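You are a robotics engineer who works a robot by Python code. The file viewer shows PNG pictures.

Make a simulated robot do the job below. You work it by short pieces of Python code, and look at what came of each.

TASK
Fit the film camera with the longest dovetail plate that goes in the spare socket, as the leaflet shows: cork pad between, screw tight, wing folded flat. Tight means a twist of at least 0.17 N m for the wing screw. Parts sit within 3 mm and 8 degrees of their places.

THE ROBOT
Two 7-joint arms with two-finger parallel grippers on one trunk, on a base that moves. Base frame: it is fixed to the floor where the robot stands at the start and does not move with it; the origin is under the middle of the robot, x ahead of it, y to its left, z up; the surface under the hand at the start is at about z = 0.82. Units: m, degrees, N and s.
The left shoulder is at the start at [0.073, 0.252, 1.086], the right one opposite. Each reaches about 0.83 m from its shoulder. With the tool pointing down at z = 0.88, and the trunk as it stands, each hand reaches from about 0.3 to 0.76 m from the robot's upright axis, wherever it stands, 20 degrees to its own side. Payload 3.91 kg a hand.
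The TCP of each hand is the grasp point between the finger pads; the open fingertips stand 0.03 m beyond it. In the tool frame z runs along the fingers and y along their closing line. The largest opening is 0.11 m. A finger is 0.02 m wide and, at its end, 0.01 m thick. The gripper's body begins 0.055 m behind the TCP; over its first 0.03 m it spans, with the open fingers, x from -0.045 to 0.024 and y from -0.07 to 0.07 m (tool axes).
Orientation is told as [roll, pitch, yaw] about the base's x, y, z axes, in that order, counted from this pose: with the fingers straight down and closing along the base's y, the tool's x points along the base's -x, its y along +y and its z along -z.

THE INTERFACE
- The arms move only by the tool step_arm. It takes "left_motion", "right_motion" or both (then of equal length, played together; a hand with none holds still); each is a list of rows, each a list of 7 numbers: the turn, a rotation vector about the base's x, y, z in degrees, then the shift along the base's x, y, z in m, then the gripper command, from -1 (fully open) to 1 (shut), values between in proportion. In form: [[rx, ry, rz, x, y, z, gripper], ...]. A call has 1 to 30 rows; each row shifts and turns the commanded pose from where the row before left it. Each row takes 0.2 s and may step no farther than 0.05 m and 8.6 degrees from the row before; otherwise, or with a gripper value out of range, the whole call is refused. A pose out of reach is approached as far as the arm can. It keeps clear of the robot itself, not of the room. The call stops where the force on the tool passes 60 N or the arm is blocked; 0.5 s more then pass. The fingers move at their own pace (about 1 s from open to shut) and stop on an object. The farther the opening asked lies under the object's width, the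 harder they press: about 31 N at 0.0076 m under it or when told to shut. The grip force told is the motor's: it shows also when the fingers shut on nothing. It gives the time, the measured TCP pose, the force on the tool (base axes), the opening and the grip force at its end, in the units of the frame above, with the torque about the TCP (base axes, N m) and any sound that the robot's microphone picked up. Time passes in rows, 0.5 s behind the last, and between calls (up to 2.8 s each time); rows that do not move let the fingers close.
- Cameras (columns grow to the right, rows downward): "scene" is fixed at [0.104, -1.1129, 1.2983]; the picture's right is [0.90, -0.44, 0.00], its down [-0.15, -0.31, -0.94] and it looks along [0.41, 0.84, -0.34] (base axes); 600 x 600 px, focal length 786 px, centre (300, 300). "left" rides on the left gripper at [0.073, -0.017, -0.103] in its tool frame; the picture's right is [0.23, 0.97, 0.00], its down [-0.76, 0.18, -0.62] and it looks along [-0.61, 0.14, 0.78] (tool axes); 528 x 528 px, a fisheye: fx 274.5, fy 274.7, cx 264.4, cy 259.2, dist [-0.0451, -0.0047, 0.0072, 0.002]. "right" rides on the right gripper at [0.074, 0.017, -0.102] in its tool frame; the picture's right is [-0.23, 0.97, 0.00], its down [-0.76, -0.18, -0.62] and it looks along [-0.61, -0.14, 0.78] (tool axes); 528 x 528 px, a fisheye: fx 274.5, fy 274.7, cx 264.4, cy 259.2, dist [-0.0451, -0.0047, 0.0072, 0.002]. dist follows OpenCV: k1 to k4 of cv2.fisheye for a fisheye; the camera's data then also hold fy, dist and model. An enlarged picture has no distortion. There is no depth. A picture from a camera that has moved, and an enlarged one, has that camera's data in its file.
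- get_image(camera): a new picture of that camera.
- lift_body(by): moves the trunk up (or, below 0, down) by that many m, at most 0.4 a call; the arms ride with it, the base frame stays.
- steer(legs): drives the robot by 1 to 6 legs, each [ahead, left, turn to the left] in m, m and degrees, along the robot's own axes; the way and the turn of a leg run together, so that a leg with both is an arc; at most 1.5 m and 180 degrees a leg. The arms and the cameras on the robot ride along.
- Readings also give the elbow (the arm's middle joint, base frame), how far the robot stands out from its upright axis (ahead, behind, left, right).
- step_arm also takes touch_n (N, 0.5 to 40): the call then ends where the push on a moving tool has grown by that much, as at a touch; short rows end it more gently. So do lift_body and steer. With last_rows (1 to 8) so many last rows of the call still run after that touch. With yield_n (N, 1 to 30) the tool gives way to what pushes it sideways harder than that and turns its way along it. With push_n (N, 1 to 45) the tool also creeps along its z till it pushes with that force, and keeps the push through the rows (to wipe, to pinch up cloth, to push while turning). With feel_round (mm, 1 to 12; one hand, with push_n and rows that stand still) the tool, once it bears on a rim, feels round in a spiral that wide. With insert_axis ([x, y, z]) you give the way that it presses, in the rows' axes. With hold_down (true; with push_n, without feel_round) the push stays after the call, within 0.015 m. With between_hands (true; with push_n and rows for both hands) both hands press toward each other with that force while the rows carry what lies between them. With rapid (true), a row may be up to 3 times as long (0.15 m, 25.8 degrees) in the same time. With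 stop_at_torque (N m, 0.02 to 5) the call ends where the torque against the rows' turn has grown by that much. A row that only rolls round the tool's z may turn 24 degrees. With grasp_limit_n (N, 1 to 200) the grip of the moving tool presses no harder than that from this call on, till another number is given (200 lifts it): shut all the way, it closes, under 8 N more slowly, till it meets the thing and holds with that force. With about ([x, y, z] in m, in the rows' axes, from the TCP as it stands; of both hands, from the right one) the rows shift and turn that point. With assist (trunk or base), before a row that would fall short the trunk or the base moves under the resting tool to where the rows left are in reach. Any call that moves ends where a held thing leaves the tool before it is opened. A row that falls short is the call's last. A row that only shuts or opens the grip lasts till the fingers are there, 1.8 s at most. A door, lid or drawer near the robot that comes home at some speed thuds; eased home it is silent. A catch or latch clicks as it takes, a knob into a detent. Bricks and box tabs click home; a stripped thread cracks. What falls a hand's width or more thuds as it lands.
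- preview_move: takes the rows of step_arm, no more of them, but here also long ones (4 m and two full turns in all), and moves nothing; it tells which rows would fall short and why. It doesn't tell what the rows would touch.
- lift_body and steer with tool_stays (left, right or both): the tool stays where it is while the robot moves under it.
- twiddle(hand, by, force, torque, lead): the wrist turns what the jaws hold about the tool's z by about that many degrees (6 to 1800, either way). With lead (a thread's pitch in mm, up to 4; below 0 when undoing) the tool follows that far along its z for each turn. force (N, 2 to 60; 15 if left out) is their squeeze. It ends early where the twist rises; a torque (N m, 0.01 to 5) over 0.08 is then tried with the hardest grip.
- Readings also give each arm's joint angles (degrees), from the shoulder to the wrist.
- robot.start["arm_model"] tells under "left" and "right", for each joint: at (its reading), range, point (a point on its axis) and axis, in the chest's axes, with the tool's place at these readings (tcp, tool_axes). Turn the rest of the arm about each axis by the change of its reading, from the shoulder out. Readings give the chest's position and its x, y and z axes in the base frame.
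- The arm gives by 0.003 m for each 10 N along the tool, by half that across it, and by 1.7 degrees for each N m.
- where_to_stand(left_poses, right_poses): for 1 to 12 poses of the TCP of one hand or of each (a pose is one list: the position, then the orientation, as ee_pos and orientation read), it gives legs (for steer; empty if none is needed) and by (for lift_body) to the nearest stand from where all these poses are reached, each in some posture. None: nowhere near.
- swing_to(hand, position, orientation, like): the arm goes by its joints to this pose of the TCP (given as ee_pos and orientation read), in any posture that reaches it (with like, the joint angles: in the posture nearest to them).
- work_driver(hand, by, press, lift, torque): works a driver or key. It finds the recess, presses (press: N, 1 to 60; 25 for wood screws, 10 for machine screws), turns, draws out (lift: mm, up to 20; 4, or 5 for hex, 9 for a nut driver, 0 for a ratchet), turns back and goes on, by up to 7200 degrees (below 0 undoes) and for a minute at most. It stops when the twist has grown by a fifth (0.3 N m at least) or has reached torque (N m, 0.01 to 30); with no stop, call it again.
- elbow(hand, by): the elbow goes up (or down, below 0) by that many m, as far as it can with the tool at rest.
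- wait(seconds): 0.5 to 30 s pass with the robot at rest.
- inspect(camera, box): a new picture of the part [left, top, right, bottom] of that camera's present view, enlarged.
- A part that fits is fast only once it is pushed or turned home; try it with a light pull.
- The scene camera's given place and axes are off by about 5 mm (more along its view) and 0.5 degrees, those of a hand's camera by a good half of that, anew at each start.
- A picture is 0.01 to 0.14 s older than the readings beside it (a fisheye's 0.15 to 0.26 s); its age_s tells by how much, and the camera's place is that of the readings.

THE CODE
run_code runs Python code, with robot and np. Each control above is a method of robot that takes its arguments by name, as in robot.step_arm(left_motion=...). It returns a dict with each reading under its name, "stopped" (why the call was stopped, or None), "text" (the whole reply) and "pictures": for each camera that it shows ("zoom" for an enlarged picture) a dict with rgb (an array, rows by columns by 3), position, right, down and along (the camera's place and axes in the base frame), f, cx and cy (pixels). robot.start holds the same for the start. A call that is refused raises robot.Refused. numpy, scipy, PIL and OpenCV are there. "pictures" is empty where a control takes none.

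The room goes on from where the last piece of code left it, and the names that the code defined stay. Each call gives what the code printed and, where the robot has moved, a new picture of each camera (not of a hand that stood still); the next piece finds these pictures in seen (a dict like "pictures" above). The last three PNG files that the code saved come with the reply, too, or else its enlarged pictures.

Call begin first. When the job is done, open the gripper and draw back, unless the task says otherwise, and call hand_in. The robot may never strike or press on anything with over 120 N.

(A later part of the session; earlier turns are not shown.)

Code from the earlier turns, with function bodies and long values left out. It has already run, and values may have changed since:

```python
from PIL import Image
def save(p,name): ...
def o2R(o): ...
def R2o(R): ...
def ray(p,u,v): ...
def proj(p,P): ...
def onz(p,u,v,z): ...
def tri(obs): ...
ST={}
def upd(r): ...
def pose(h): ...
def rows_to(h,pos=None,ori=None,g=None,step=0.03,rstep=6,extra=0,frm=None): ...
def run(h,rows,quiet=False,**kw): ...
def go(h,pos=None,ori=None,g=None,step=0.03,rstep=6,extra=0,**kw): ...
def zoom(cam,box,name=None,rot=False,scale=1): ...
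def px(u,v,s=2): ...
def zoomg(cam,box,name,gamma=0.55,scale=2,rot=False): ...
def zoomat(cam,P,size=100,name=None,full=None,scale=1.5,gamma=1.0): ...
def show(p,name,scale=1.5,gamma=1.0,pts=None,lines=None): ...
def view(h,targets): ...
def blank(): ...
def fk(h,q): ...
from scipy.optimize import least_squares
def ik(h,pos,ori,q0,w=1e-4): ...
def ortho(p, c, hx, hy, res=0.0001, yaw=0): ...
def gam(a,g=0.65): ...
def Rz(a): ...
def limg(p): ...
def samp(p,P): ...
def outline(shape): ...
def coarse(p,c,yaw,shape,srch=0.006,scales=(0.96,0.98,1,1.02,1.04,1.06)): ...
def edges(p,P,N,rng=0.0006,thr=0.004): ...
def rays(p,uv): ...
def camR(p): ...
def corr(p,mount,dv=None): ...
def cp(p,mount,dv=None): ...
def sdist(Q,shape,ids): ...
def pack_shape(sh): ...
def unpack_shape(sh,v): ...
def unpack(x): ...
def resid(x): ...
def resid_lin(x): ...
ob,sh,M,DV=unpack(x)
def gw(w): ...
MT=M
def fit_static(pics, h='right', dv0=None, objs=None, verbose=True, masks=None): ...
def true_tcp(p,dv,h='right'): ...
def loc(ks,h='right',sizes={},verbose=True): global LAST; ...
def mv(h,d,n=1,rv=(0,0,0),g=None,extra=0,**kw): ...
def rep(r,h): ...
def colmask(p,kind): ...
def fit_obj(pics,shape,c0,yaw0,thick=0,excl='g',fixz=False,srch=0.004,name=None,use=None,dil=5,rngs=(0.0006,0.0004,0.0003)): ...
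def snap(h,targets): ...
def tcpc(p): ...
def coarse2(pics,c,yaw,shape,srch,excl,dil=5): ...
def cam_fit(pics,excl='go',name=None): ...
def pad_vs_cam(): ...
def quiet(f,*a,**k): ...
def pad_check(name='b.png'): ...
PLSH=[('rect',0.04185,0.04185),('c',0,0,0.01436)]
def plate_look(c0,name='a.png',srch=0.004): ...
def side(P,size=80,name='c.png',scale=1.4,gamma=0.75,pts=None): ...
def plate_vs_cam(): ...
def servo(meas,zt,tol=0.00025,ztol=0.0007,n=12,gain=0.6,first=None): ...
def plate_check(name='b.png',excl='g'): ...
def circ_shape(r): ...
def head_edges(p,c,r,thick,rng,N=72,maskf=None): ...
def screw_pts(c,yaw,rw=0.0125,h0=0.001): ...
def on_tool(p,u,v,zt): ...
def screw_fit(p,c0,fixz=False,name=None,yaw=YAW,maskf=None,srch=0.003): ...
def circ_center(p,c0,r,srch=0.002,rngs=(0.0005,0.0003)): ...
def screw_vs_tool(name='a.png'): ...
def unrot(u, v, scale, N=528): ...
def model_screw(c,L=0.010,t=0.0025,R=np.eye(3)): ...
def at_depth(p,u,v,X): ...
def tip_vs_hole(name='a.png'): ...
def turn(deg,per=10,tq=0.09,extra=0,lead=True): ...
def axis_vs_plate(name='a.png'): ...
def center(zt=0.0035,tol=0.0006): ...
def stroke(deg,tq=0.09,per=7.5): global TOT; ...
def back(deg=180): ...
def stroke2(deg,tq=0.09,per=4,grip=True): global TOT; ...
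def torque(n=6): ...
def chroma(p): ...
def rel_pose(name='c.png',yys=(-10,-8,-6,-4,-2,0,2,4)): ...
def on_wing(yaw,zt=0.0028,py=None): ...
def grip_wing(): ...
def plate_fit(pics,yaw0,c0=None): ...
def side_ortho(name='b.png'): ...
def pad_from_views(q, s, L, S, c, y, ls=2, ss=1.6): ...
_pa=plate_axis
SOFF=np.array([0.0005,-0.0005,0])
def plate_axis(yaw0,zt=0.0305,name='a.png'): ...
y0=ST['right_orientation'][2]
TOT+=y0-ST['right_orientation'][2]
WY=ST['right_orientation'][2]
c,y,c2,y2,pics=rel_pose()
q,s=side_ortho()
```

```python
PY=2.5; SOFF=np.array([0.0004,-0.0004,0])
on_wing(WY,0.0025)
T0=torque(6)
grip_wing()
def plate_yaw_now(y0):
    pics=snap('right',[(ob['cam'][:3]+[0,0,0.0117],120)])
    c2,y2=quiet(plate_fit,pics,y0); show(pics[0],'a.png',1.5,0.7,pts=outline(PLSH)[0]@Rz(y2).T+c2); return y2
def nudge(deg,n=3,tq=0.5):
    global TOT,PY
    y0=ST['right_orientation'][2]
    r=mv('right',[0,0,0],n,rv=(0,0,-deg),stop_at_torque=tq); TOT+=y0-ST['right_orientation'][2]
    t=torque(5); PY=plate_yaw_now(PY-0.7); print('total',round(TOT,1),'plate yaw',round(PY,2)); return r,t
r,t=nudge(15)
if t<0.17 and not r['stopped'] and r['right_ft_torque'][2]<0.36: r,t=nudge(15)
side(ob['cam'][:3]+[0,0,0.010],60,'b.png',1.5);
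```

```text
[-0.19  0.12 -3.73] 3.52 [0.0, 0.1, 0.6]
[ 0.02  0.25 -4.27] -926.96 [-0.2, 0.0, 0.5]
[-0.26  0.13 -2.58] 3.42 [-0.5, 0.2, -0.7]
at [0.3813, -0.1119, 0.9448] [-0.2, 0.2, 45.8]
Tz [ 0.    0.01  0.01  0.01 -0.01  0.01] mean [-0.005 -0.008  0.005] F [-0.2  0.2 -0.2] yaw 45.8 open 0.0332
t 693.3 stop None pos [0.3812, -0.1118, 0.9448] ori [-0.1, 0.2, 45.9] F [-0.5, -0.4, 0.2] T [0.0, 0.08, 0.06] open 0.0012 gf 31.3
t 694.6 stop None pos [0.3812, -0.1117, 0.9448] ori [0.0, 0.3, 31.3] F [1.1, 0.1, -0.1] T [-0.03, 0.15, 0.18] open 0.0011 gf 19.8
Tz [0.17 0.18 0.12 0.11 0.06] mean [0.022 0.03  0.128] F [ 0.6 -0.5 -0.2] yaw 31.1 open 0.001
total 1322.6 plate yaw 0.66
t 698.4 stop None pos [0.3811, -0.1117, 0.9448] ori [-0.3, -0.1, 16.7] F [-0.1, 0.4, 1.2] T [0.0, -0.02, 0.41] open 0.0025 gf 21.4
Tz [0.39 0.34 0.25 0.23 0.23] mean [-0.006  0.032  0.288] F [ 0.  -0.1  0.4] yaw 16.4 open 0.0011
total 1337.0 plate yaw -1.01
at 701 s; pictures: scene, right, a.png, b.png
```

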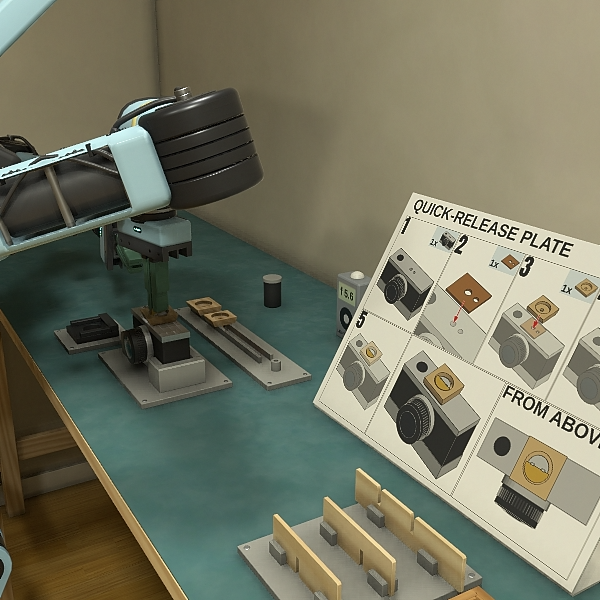

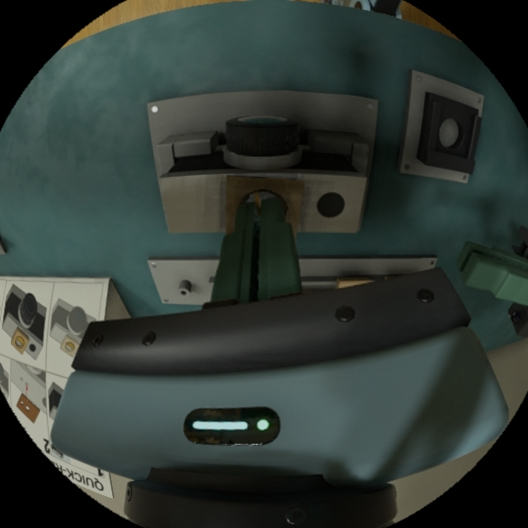

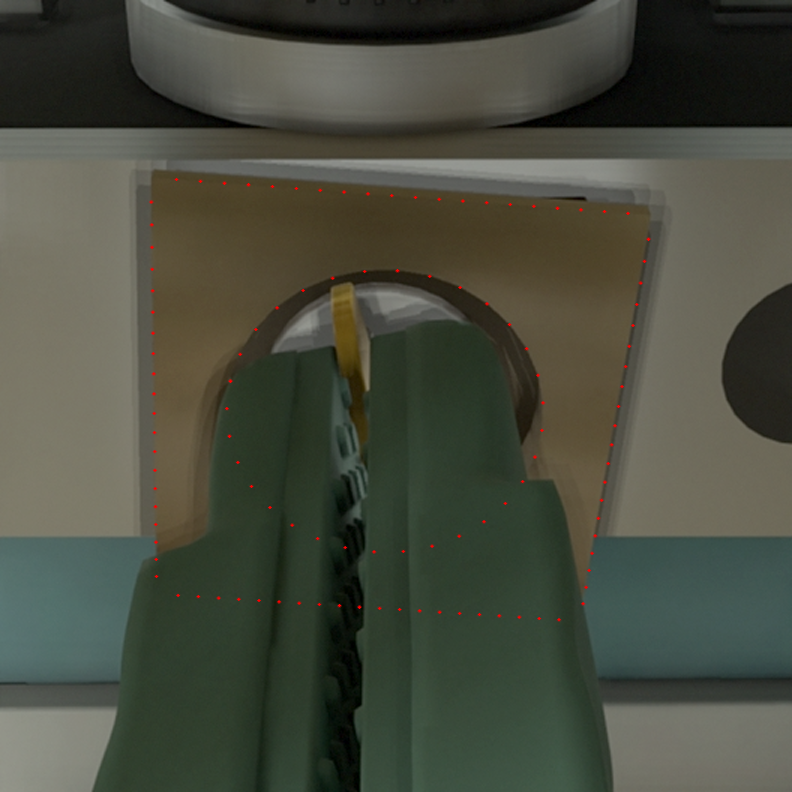

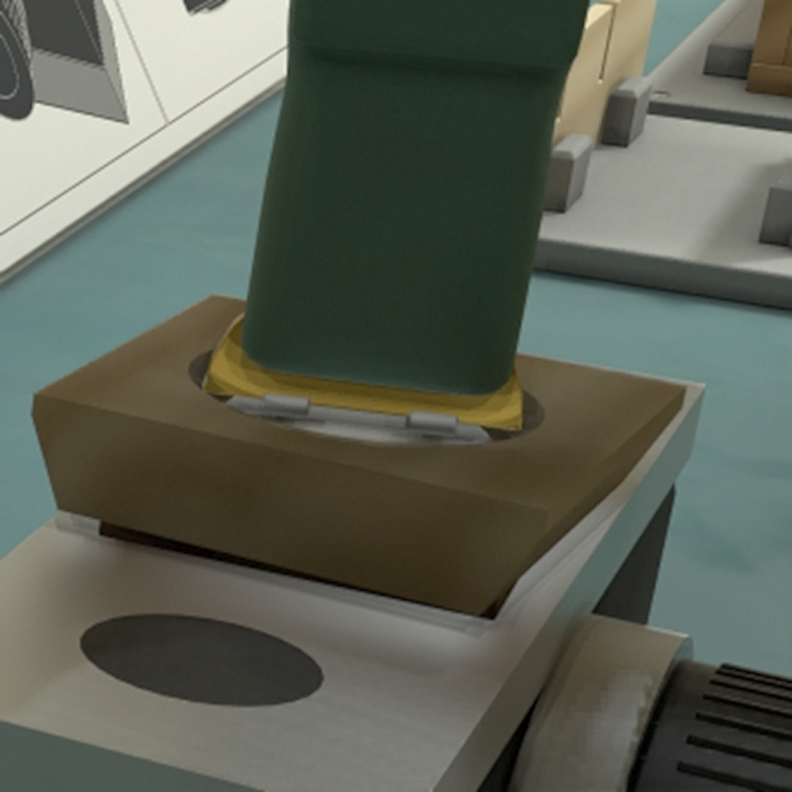

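```python
WY=ST['right_orientation'][2]
r=run('right',[[0]*6+[gw(0.033)]]*5)
r=mv('right',[0,0,0.025],10,rv=(0,0,94-WY),extra=2)
c,y,c2,y2,pics=rel_pose()
q,s=side_ortho()
show(q,'b.png',2,0.55); Image.open('b.png').rotate(-90).save('b.png'); show(s,'a.png',1.6,0.6)
```

```text
t 702.5 stop None pos [0.3811, -0.1117, 0.9448] ori [-0.2, 0.1, 15.9] F [-0.7, -0.5, -0.6] T [-0.01, -0.05, -0.05] open 0.0332 gf 0.1
t 705.0 stop None pos [0.3812, -0.1115, 0.9691] ori [0.0, 0.0, 93.8] F [-0.4, -0.8, -0.5] T [0.03, 0.0, -0.01] open 0.0332 gf 0.1
  fit [0.38168, -0.11083, 0.89939] 3.51 n 96 inl 94 med 0.041
plate-cam [-0.15  0.43 11.7 ] plate yaw -1.0 rel -4.51 inl 88
at 706 s; pictures: scene, right, c.png, b.png, a.png
```

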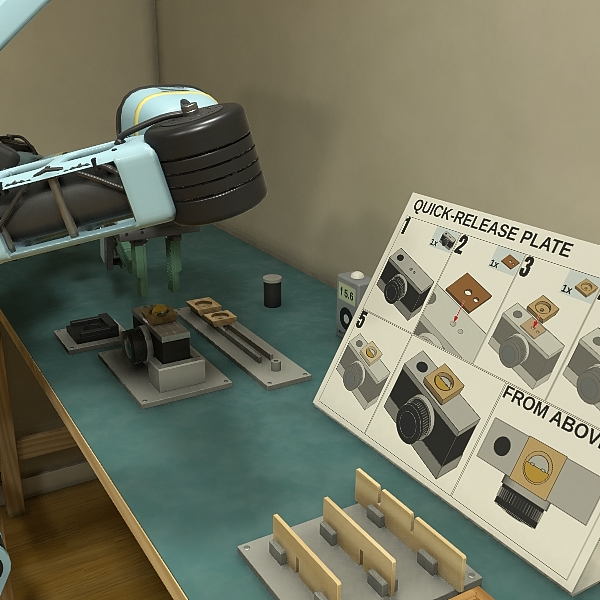

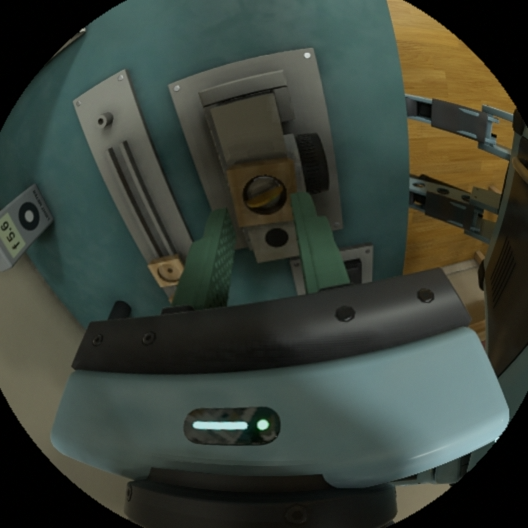

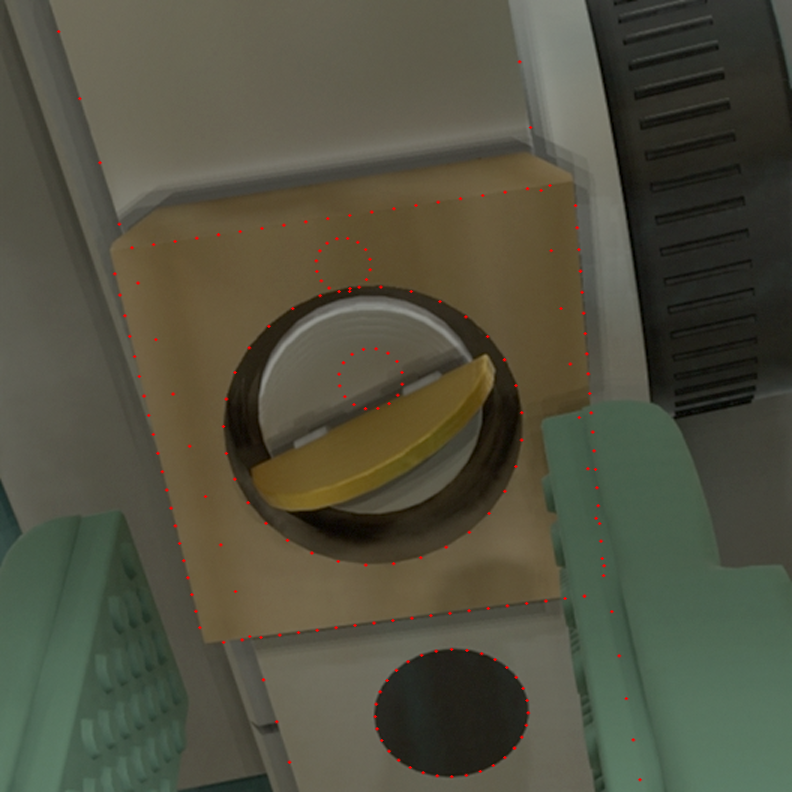

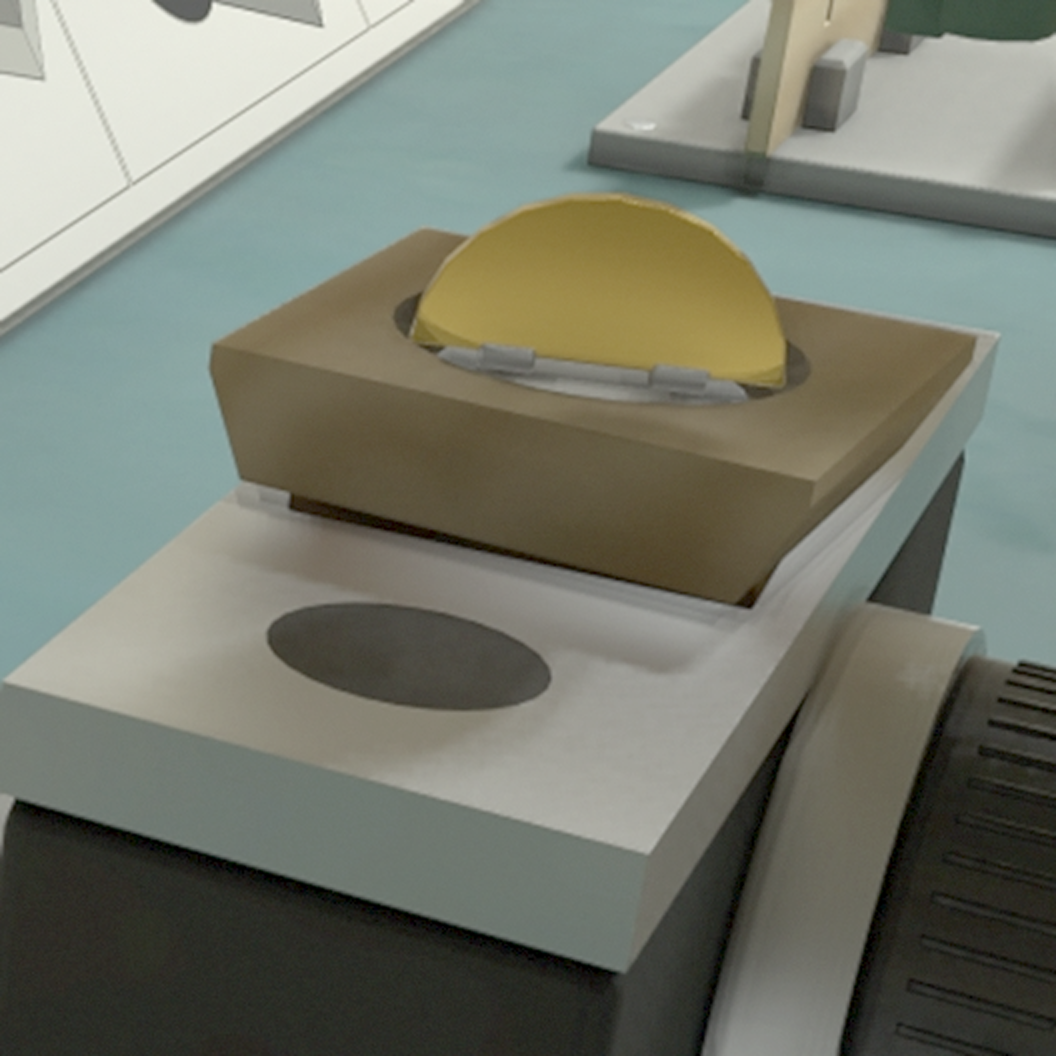

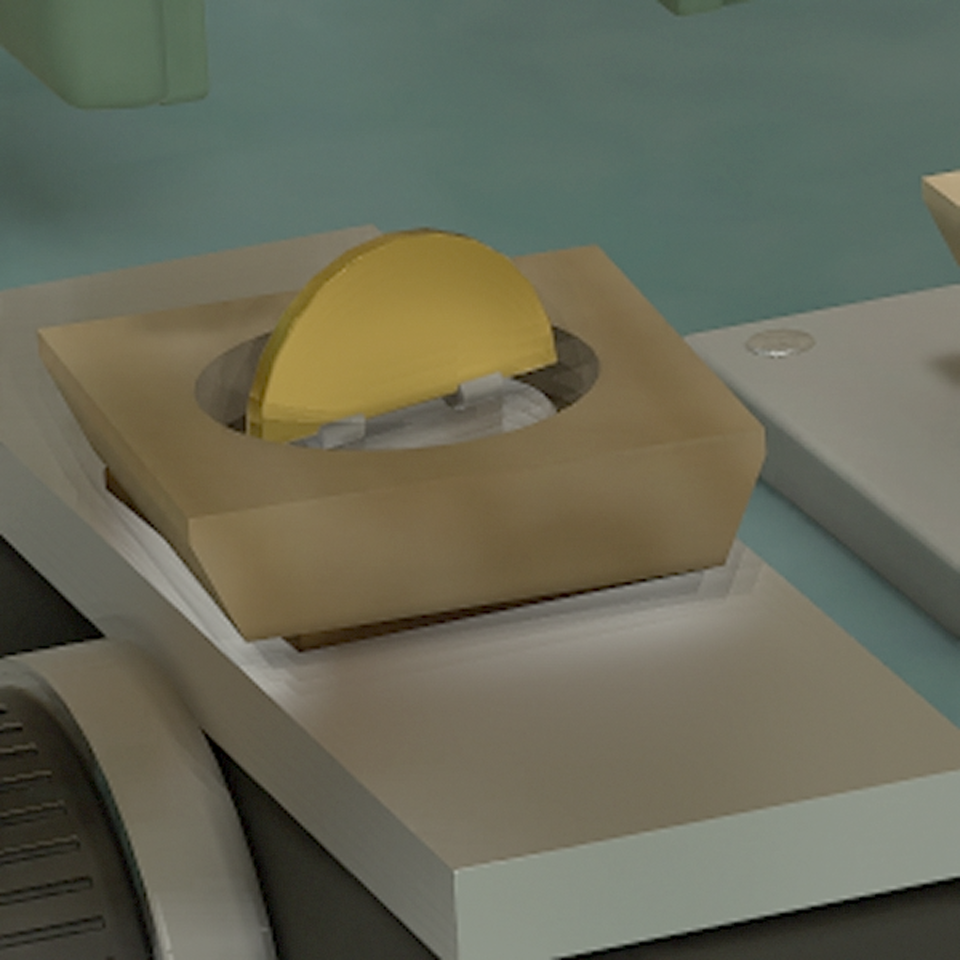

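```python
pad_from_views(q,s,[(290,509),(752,607),(649,853),(999,337)],[(301,650),(712,568),(456,870)],c,y)
print('wing',np.degrees(np.arctan2(*(onz(pics[0],*px(252,469,1.5),0.910)-onz(pics[0],*px(486,356,1.5),0.910))[[1,0]])))
```

```text
[[ 15.2  19. ]
 [-16.4  17.6]
 [-15.4 -18.5]
 [ 15.8 -18.1]]
pad x,y,yaw [-0.34  0.3   1.43] res px [ 1.4  1.6  3.6 -1.  -2.2  2.7  3.5  0.1]
wing 17.833181155179624
at 706 s; pictures: none, as the robot has not moved
```

```python
WD=17.8; n1=Rz(WD)@np.array([0,1,0.]); PY=-1.0; SOFF=np.array([0.00015,-0.0004,0])
r=go('right',[0.381,-0.111,0.968],[0,0,WD],g=gw(0.06),rstep=8,extra=2)
OPN=ST['right_opening']
def finger_vs_wing(s=0.0):
    c,tip,y2,pics=plate_axis(PY)
    return c+n1*s,tip+n1*OPN/2,y2,pics
P,R=pose('right')
r=go('right',np.array([0.381,-0.111,0.962])-n1*0.026,[0,0,WD],step=0.008,extra=2)
c,c2,y2,pics=finger_vs_wing(0.004); d=c-c2; print(d*1000)
r=mv('right',[d[0],d[1],d[2]+0.009],5,extra=2,touch_n=4)
c,c2,y2,pics=servo(lambda:finger_vs_wing(0.004),0.006,tol=0.0008,ztol=0.0007,n=5)
print(ST['right_ee_pos'])
zoomat('scene',ob['cam'][:3]+[0,0,0.015],55,'b.png',scale=1.2,gamma=0.7);
```

```text
t 708.0 stop None pos [0.3806, -0.1109, 0.9703] ori [-0.1, 0.1, 17.6] F [-0.4, 0.1, 0.6] T [-0.03, -0.03, -0.02] open 0.0603 gf 0.1
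t 709.3 stop None pos [0.3886, -0.1348, 0.9598] ori [-0.1, 0.1, 17.7] F [0.3, -0.3, -0.5] T [-0.02, 0.01, 0.0] open 0.0603 gf 0.1
  fit [0.38019, -0.11061, 0.91159] -2.02 n 36 inl 27 med 0.045
plate-tips [ -9.29  23.94 -17.69] plate yaw -2.02 [ 0.03  0.15 17.77] [0.3885, -0.135, 0.9601]
[ -1.1412  -1.3627 -17.6929]
t 711.4 stop None pos [0.389, -0.138, 0.9504] ori [-0.3, 0.1, 17.8] F [0.6, -0.5, -0.3] T [-0.04, -0.01, 0.0] open 0.0603 gf 0.1
[-0.49  0.62 -5.16] -1.49 [-0.5, 0.6, 0.2]
[ 0.46 -0.49 -7.44] -2.18 [0.0, 0.1, -0.3]
[ 0.01 -0.79 -5.25] -1.75 [0.2, 0.5, 0.6]
[-0.9  -0.2  -6.33] -2.01 [-0.7, -0.6, -0.2]
[ 0.58  0.16 -6.32] -1.75 [0.1, 0.0, -0.4]
[0.3879, -0.1364, 0.9478]
at 720 s; pictures: scene, right, a.png, b.png
```

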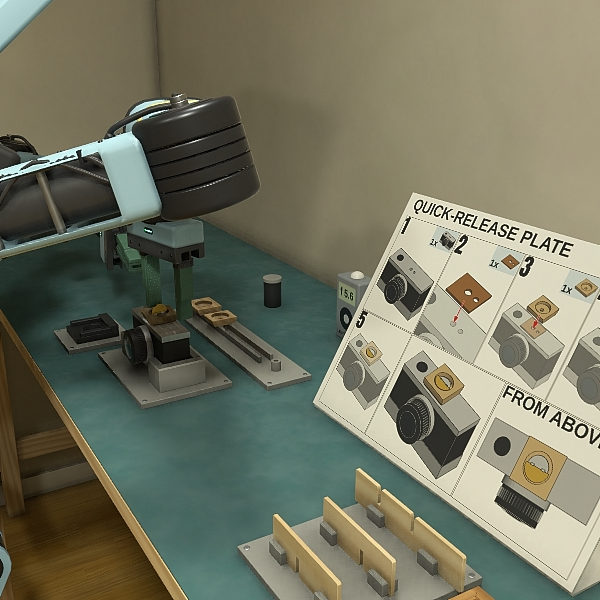

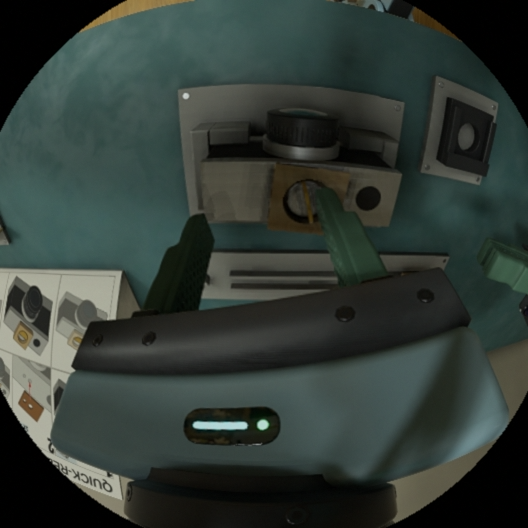

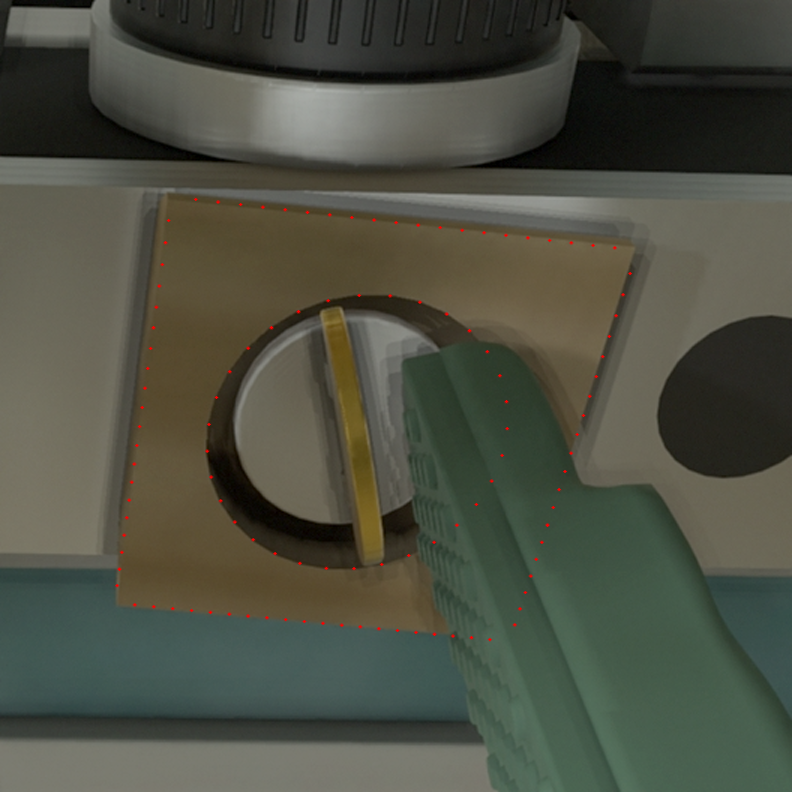

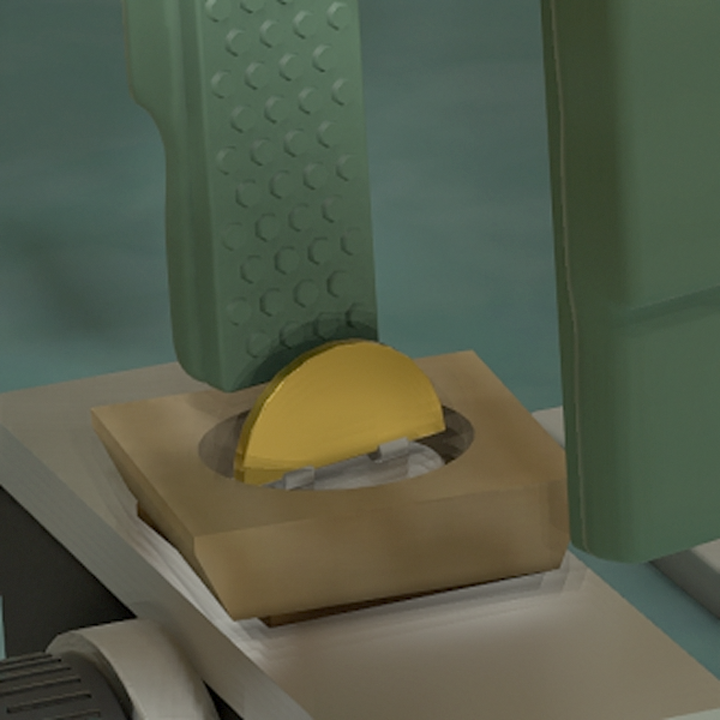

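```python
r=mv('right',-n1*0.008+[0,0,-0.001],12,extra=2,touch_n=4)
p=snap('right',[(ob['cam'][:3]+[0,0,0.0117],110)])[0]; show(p,'a.png',1.5,0.7)
zoomat('scene',ob['cam'][:3]+[0,0,0.015],55,'b.png',scale=1.2,gamma=0.7);
```

```text
t 723.3 stop None pos [0.3895, -0.1444, 0.9469] ori [-0.1, 0.2, 17.9] F [0.8, 0.2, 1.6] T [0.03, 0.02, 0.01] open 0.0606 gf 0.1
at 723 s; pictures: scene, right, a.png, b.png
```

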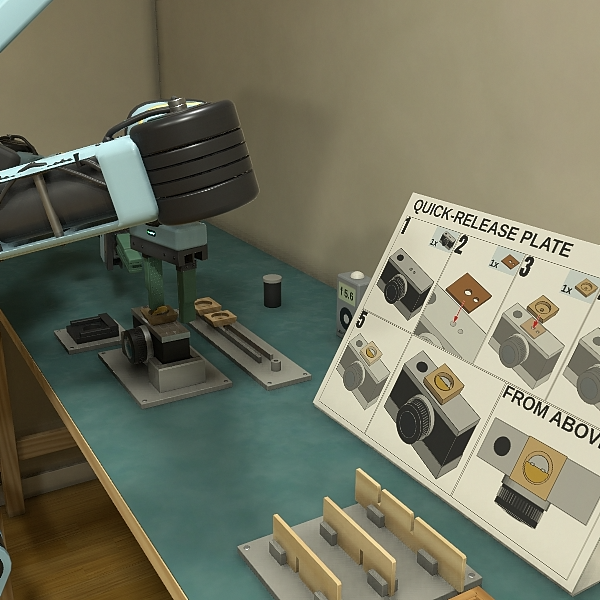

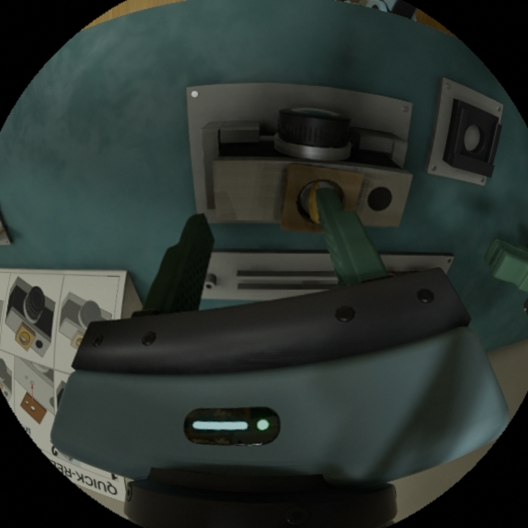

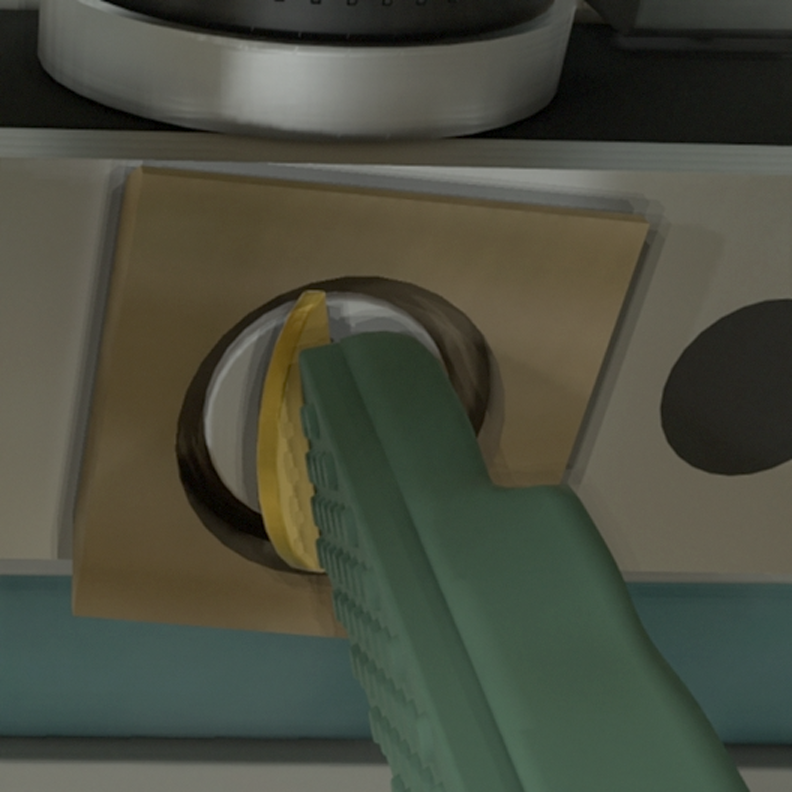

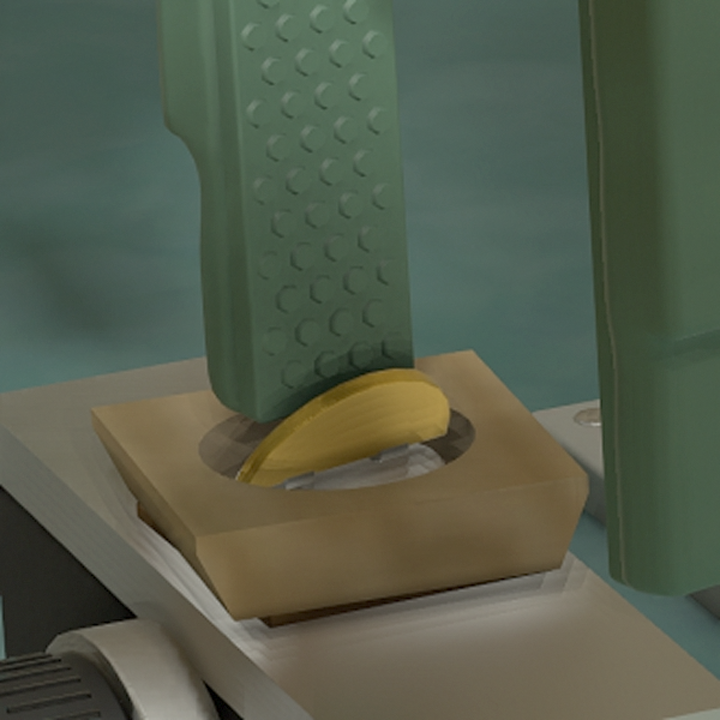

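```python
r=mv('right',-n1*0.0035+[0,0,-0.0033],8,extra=2,touch_n=6)
p=snap('right',[(ob['cam'][:3]+[0,0,0.0117],110)])[0]; show(p,'c.png',1.3,0.7)
if not r['stopped']:
    r=mv('right',[0,0,-0.0055],16,touch_n=6)
p=snap('right',[(ob['cam'][:3]+[0,0,0.0117],110)])[0]; show(p,'a.png',1.5,0.7)
zoomat('scene',ob['cam'][:3]+[0,0,0.015],55,'b.png',scale=1.2,gamma=0.7);
```

```text
t 725.5 stop None pos [0.3899, -0.147, 0.9437] ori [-0.1, 0.2, 17.7] F [0.7, 0.0, 0.8] T [0.0, 0.01, 0.03] open 0.0605 gf 0.5
t 729.5 stop stopped in row 16 (right hand): the force on the tool changed by as much as was asked; the commanded pose now lies on the row's line, as far along as the tool got pos [0.3905, -0.1466, 0.9399] ori [0.5, -0.1, 17.9] F [-0.1, 0.0, 0.8] T [-0.02, -0.03, -0.03] open 0.0605 gf 0.0
   >> stopped in row 16 (right hand): the force on the tool changed by as much as was asked; the commanded pose now lies on the row's line, as far along as the tool got
at 730 s; pictures: scene, right, c.png, a.png, b.png
```

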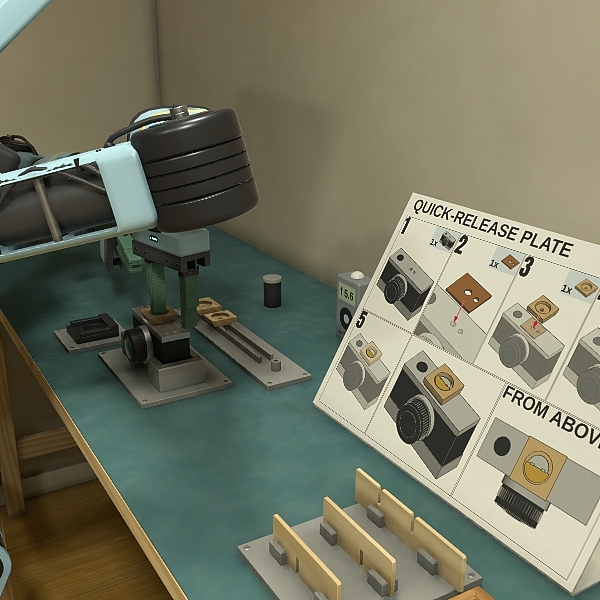

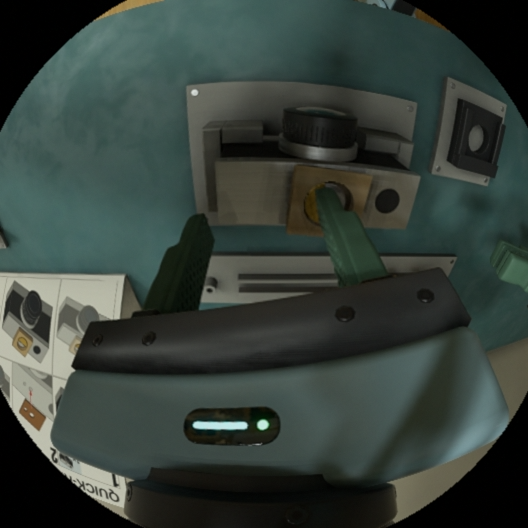

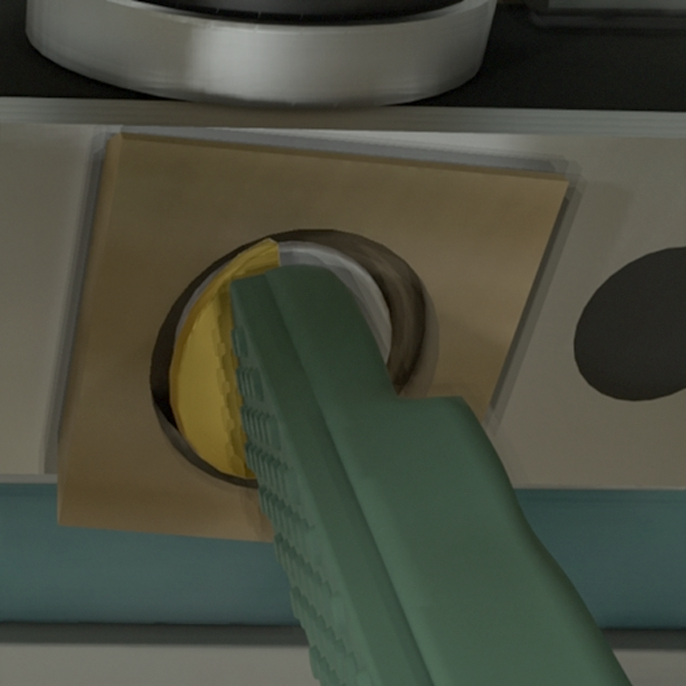

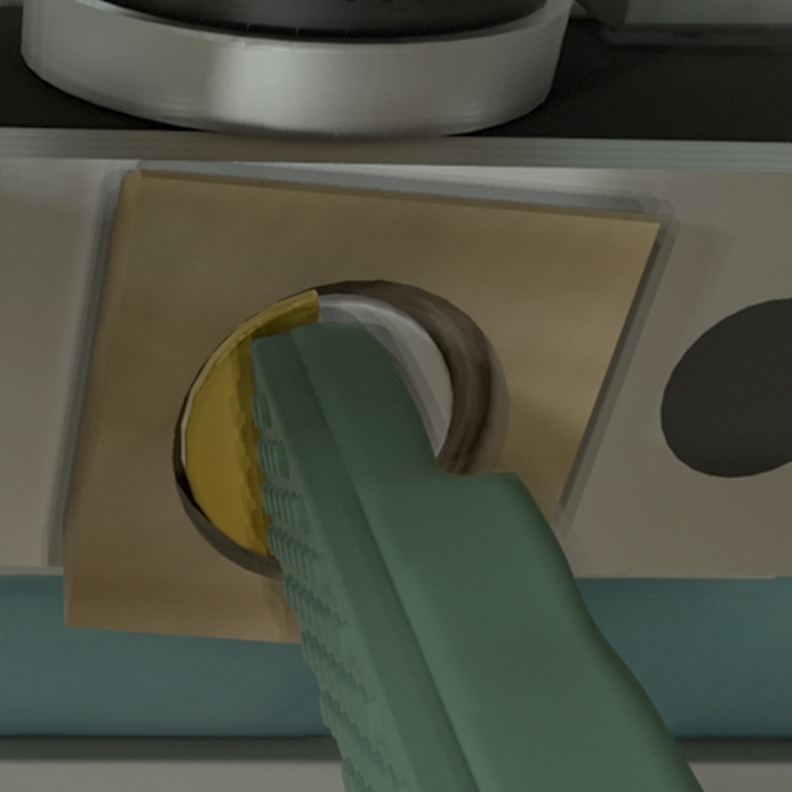

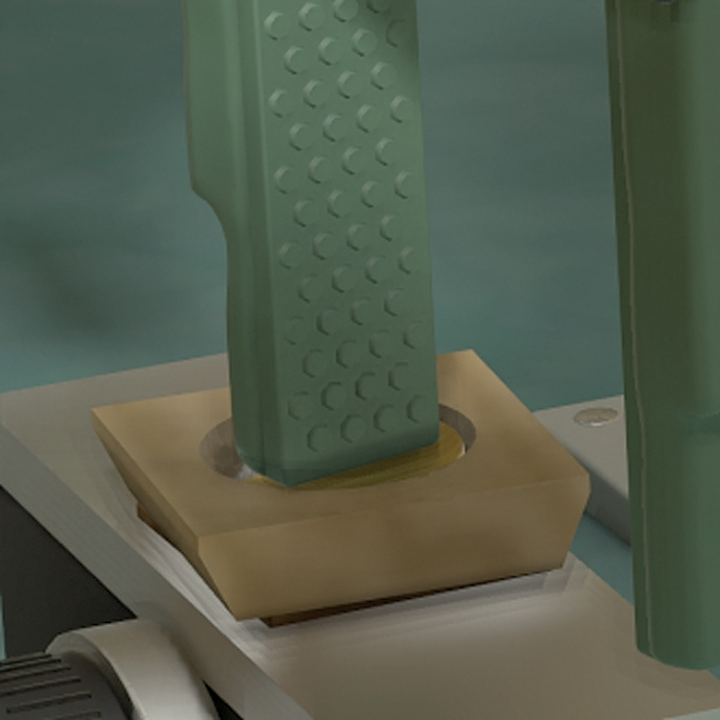

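```python
r=mv('right',[0,0,0.03],8,extra=1)
r=go('right',[0.381,-0.111,0.975],[0,0,94],rstep=8,extra=2)
c,y,c2,y2,pics=rel_pose()
q=cp(zoomat('left',ob['cam'][:3]+[0,0.0,0.008],50),MT['left']); s=zoomat('scene',ob['cam'][:3]+[0,0,0.008],50)
show(q,'b.png',1.8,0.6); Image.open('b.png').rotate(-90).save('b.png'); show(s,'a.png',1.6,0.6)
```

```text
t 731.5 stop None pos [0.3906, -0.1473, 0.9725] ori [0.2, 0.1, 17.9] F [1.3, 0.3, -0.6] T [-0.02, -0.01, 0.02] open 0.0605 gf 0.1
t 734.1 stop None pos [0.381, -0.1103, 0.9743] ori [0.2, 0.0, 94.1] F [0.2, 0.3, 0.4] T [0.02, 0.03, -0.02] open 0.0605 gf 0.1
  fit [0.38146, -0.11236, 0.89923] 3.42 n 96 inl 95 med 0.036
plate-cam [-0.04  0.49 11.7 ] plate yaw -0.51 rel -3.94 inl 83
at 735 s; pictures: scene, right, c.png, b.png, a.png
```

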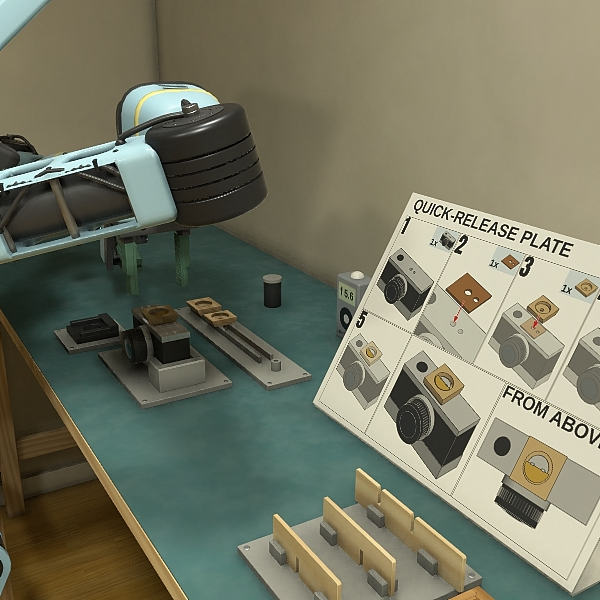

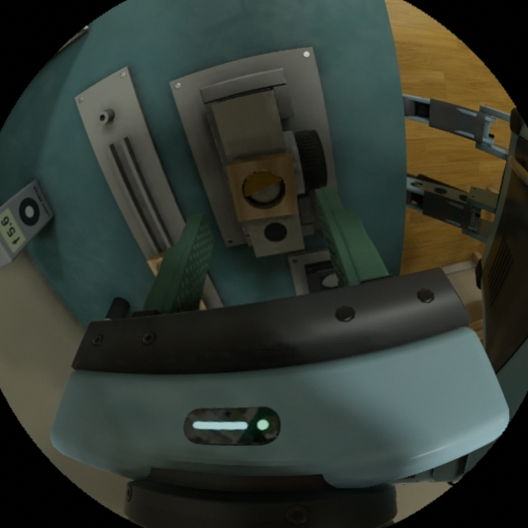

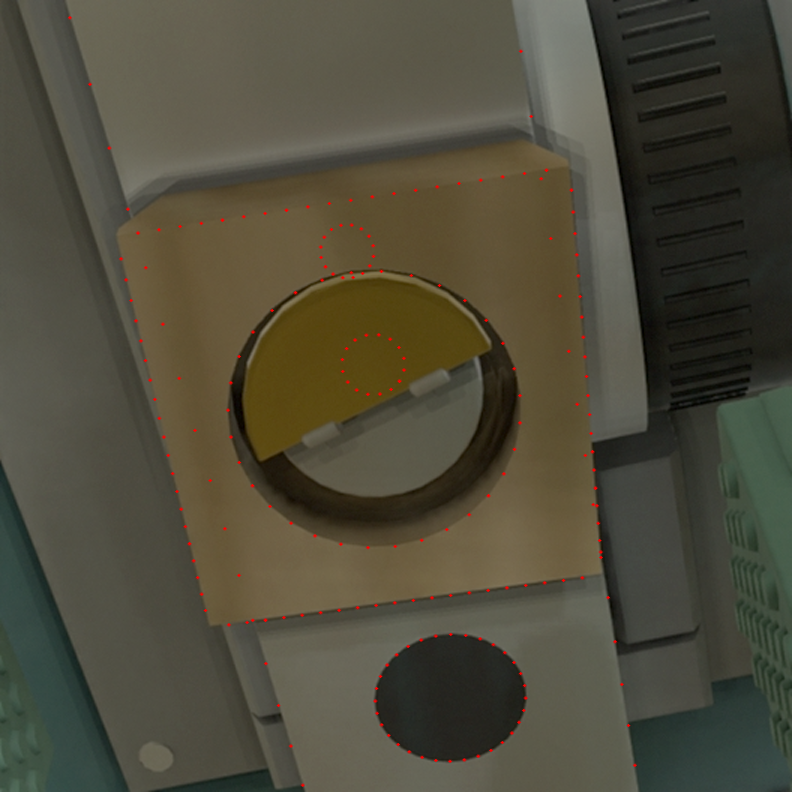

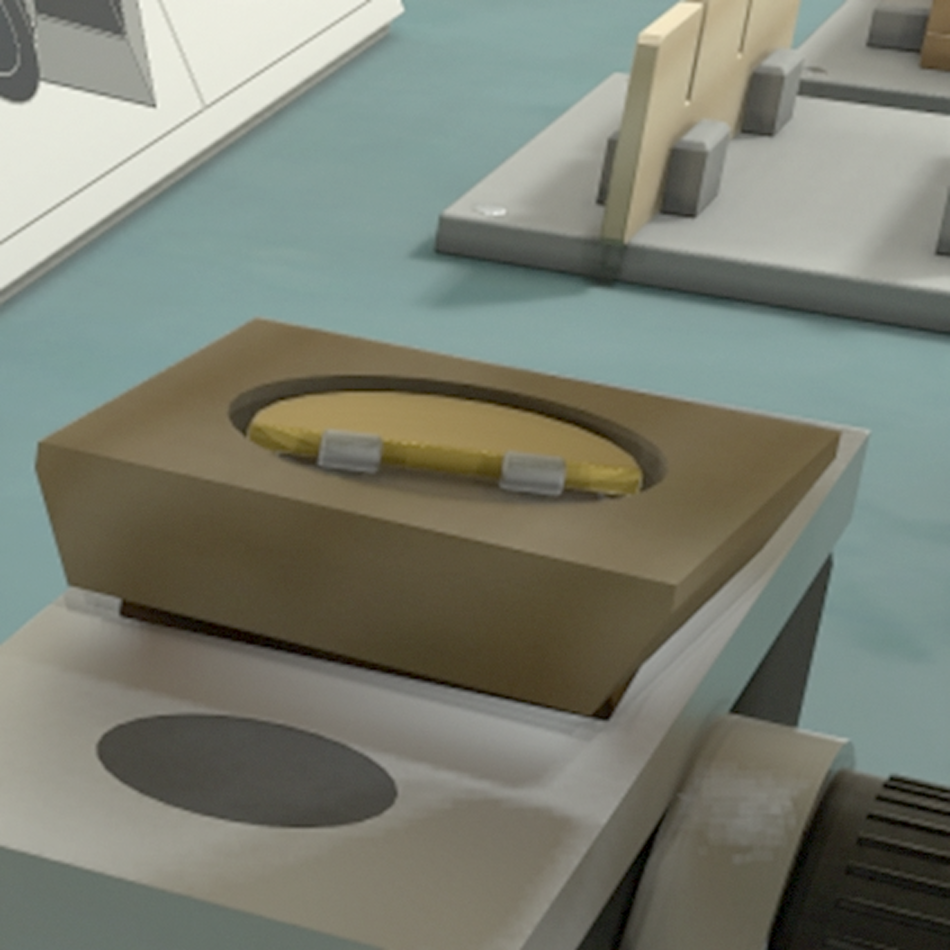

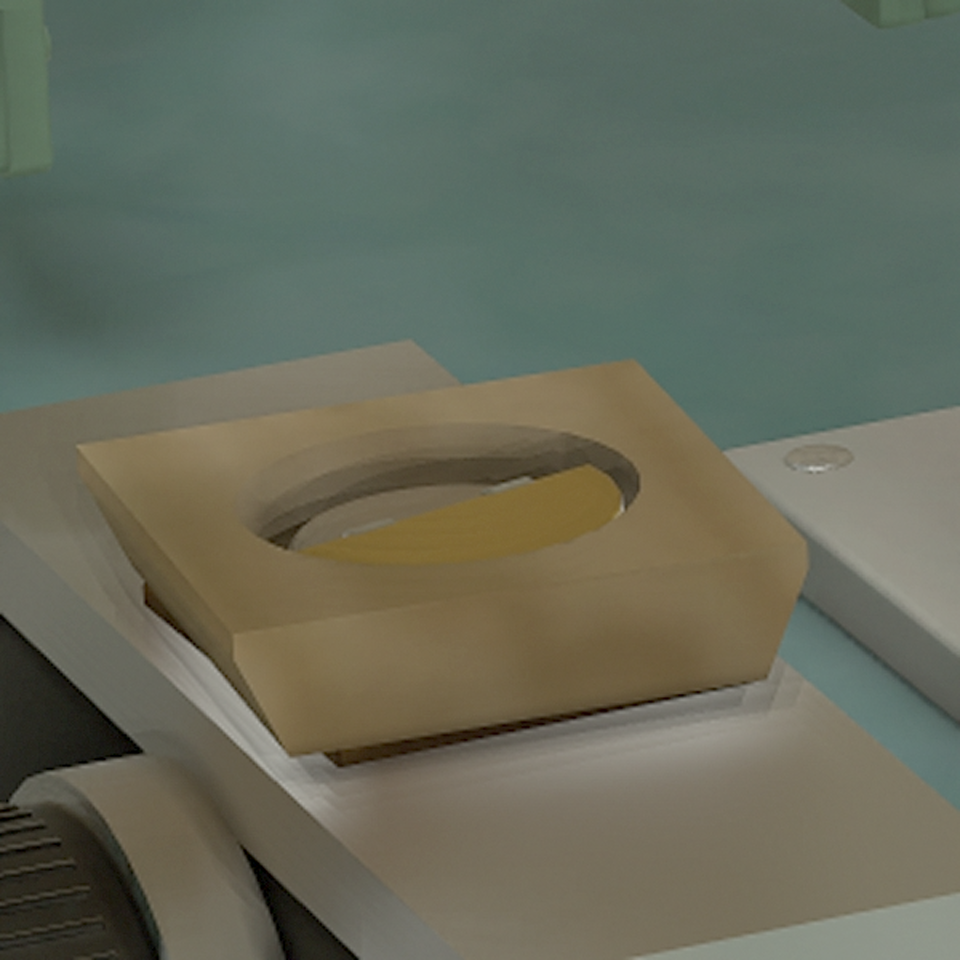

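```python
def wing_dir(p,c):
    # straight edge of the folded wing, between and beside the knuckles
    out=[]
    for z in (0.0108,):
        cc=c+[0,0,z]; best=None
        for a in np.arange(14,24,0.1):
            R=Rz(a); t=np.r_[np.linspace(-0.0115,-0.009,8),np.linspace(-0.003,0.003,8),np.linspace(0.009,0.0115,8)]
            for off in np.arange(-0.0015,0.0015,0.00005):
                P=np.c_[t,0*t+off,0*t]@R.T+cc; n=R@[0,1.5e-4,0]
                g=(samp(p,P-n)[0]-samp(p,P+n)[0])[:,0].sum()
                if best is None or g>best[0]: best=(g,a,off)
    return best
print(wing_dir(chroma(pics[0]),c))
r=upd(robot.wait(seconds=30))
c,y,c2,y2,pics=rel_pose(); print(wing_dir(chroma(pics[0]),c))
```

```text
(np.float32(4.9757895), np.float64(19.09999999999998), np.float64(-2.6020852139652106e-18))
  fit [0.38139, -0.11239, 0.89934] 3.42 n 96 inl 94 med 0.038
plate-cam [-0.05  0.51 11.7 ] plate yaw -0.45 rel -3.87 inl 83
(np.float32(4.93534), np.float64(19.19999999999998), np.float64(-2.6020852139652106e-18))
at 765 s; pictures: scene, c.png
```

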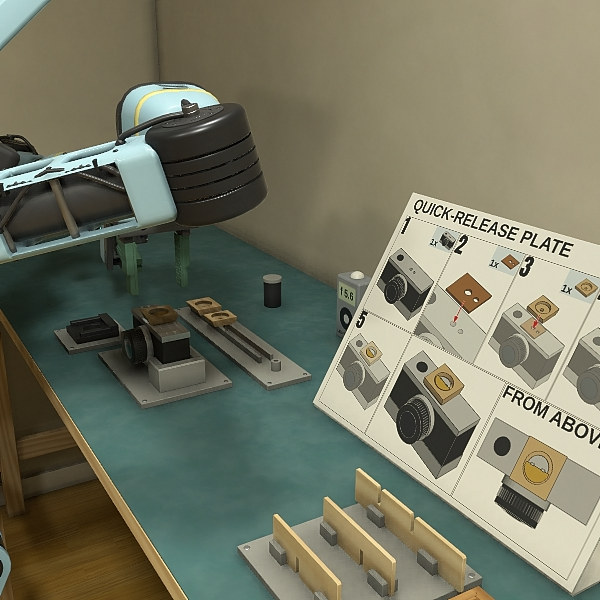

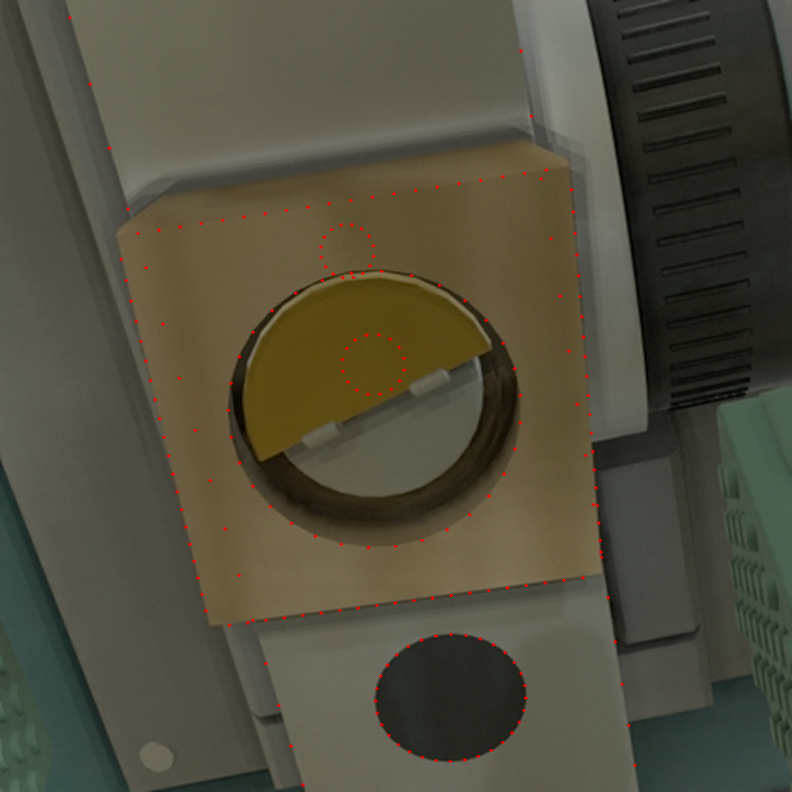

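```python
r=go('right',[0.38,-0.13,1.07],[0,0,60],g=-1,step=0.02)
r=go('right',[0.38,-0.22,1.10],[0,0,0],step=0.02)
r=go('left',[0.39,0.15,1.02],[-75,0,0],step=0.02)
r=go('left',[0.40,0.20,1.08],[0,0,0],g=-1,extra=2)
zoomg('scene',[40,230,340,440],'a.png',gamma=0.8,scale=1.6)
zoomat('right',ob['cam'][:3]+[0,0,0.01],100,'b.png',gamma=0.7);
```

```text
t 766.6 stop None pos [0.3805, -0.1307, 1.0686] ori [-0.4, -0.2, 60.0] F [-0.1, 0.3, 0.2] T [0.01, -0.03, -0.01] open 0.11 gf 0.1
t 769.3 stop None pos [0.38, -0.2196, 1.1021] ori [0.2, 0.4, 0.1] F [-0.9, -0.5, -0.4] T [0.02, 0.01, 0.02] open 0.11 gf 0.1
t 771.2 stop None pos [0.3901, 0.1507, 1.021] ori [-75.0, -0.1, 0.0] F [0.3, -0.4, 0.2] T [-0.02, -0.02, 0.0] open 0.0035 gf 0.0
t 774.2 stop None pos [0.4032, 0.2019, 1.0798] ori [0.3, 0.2, 0.4] F [0.6, -0.5, 0.7] T [0.04, -0.01, 0.0] open 0.1102 gf 0.0
at 774 s; pictures: scene, right, left, a.png, b.png
```

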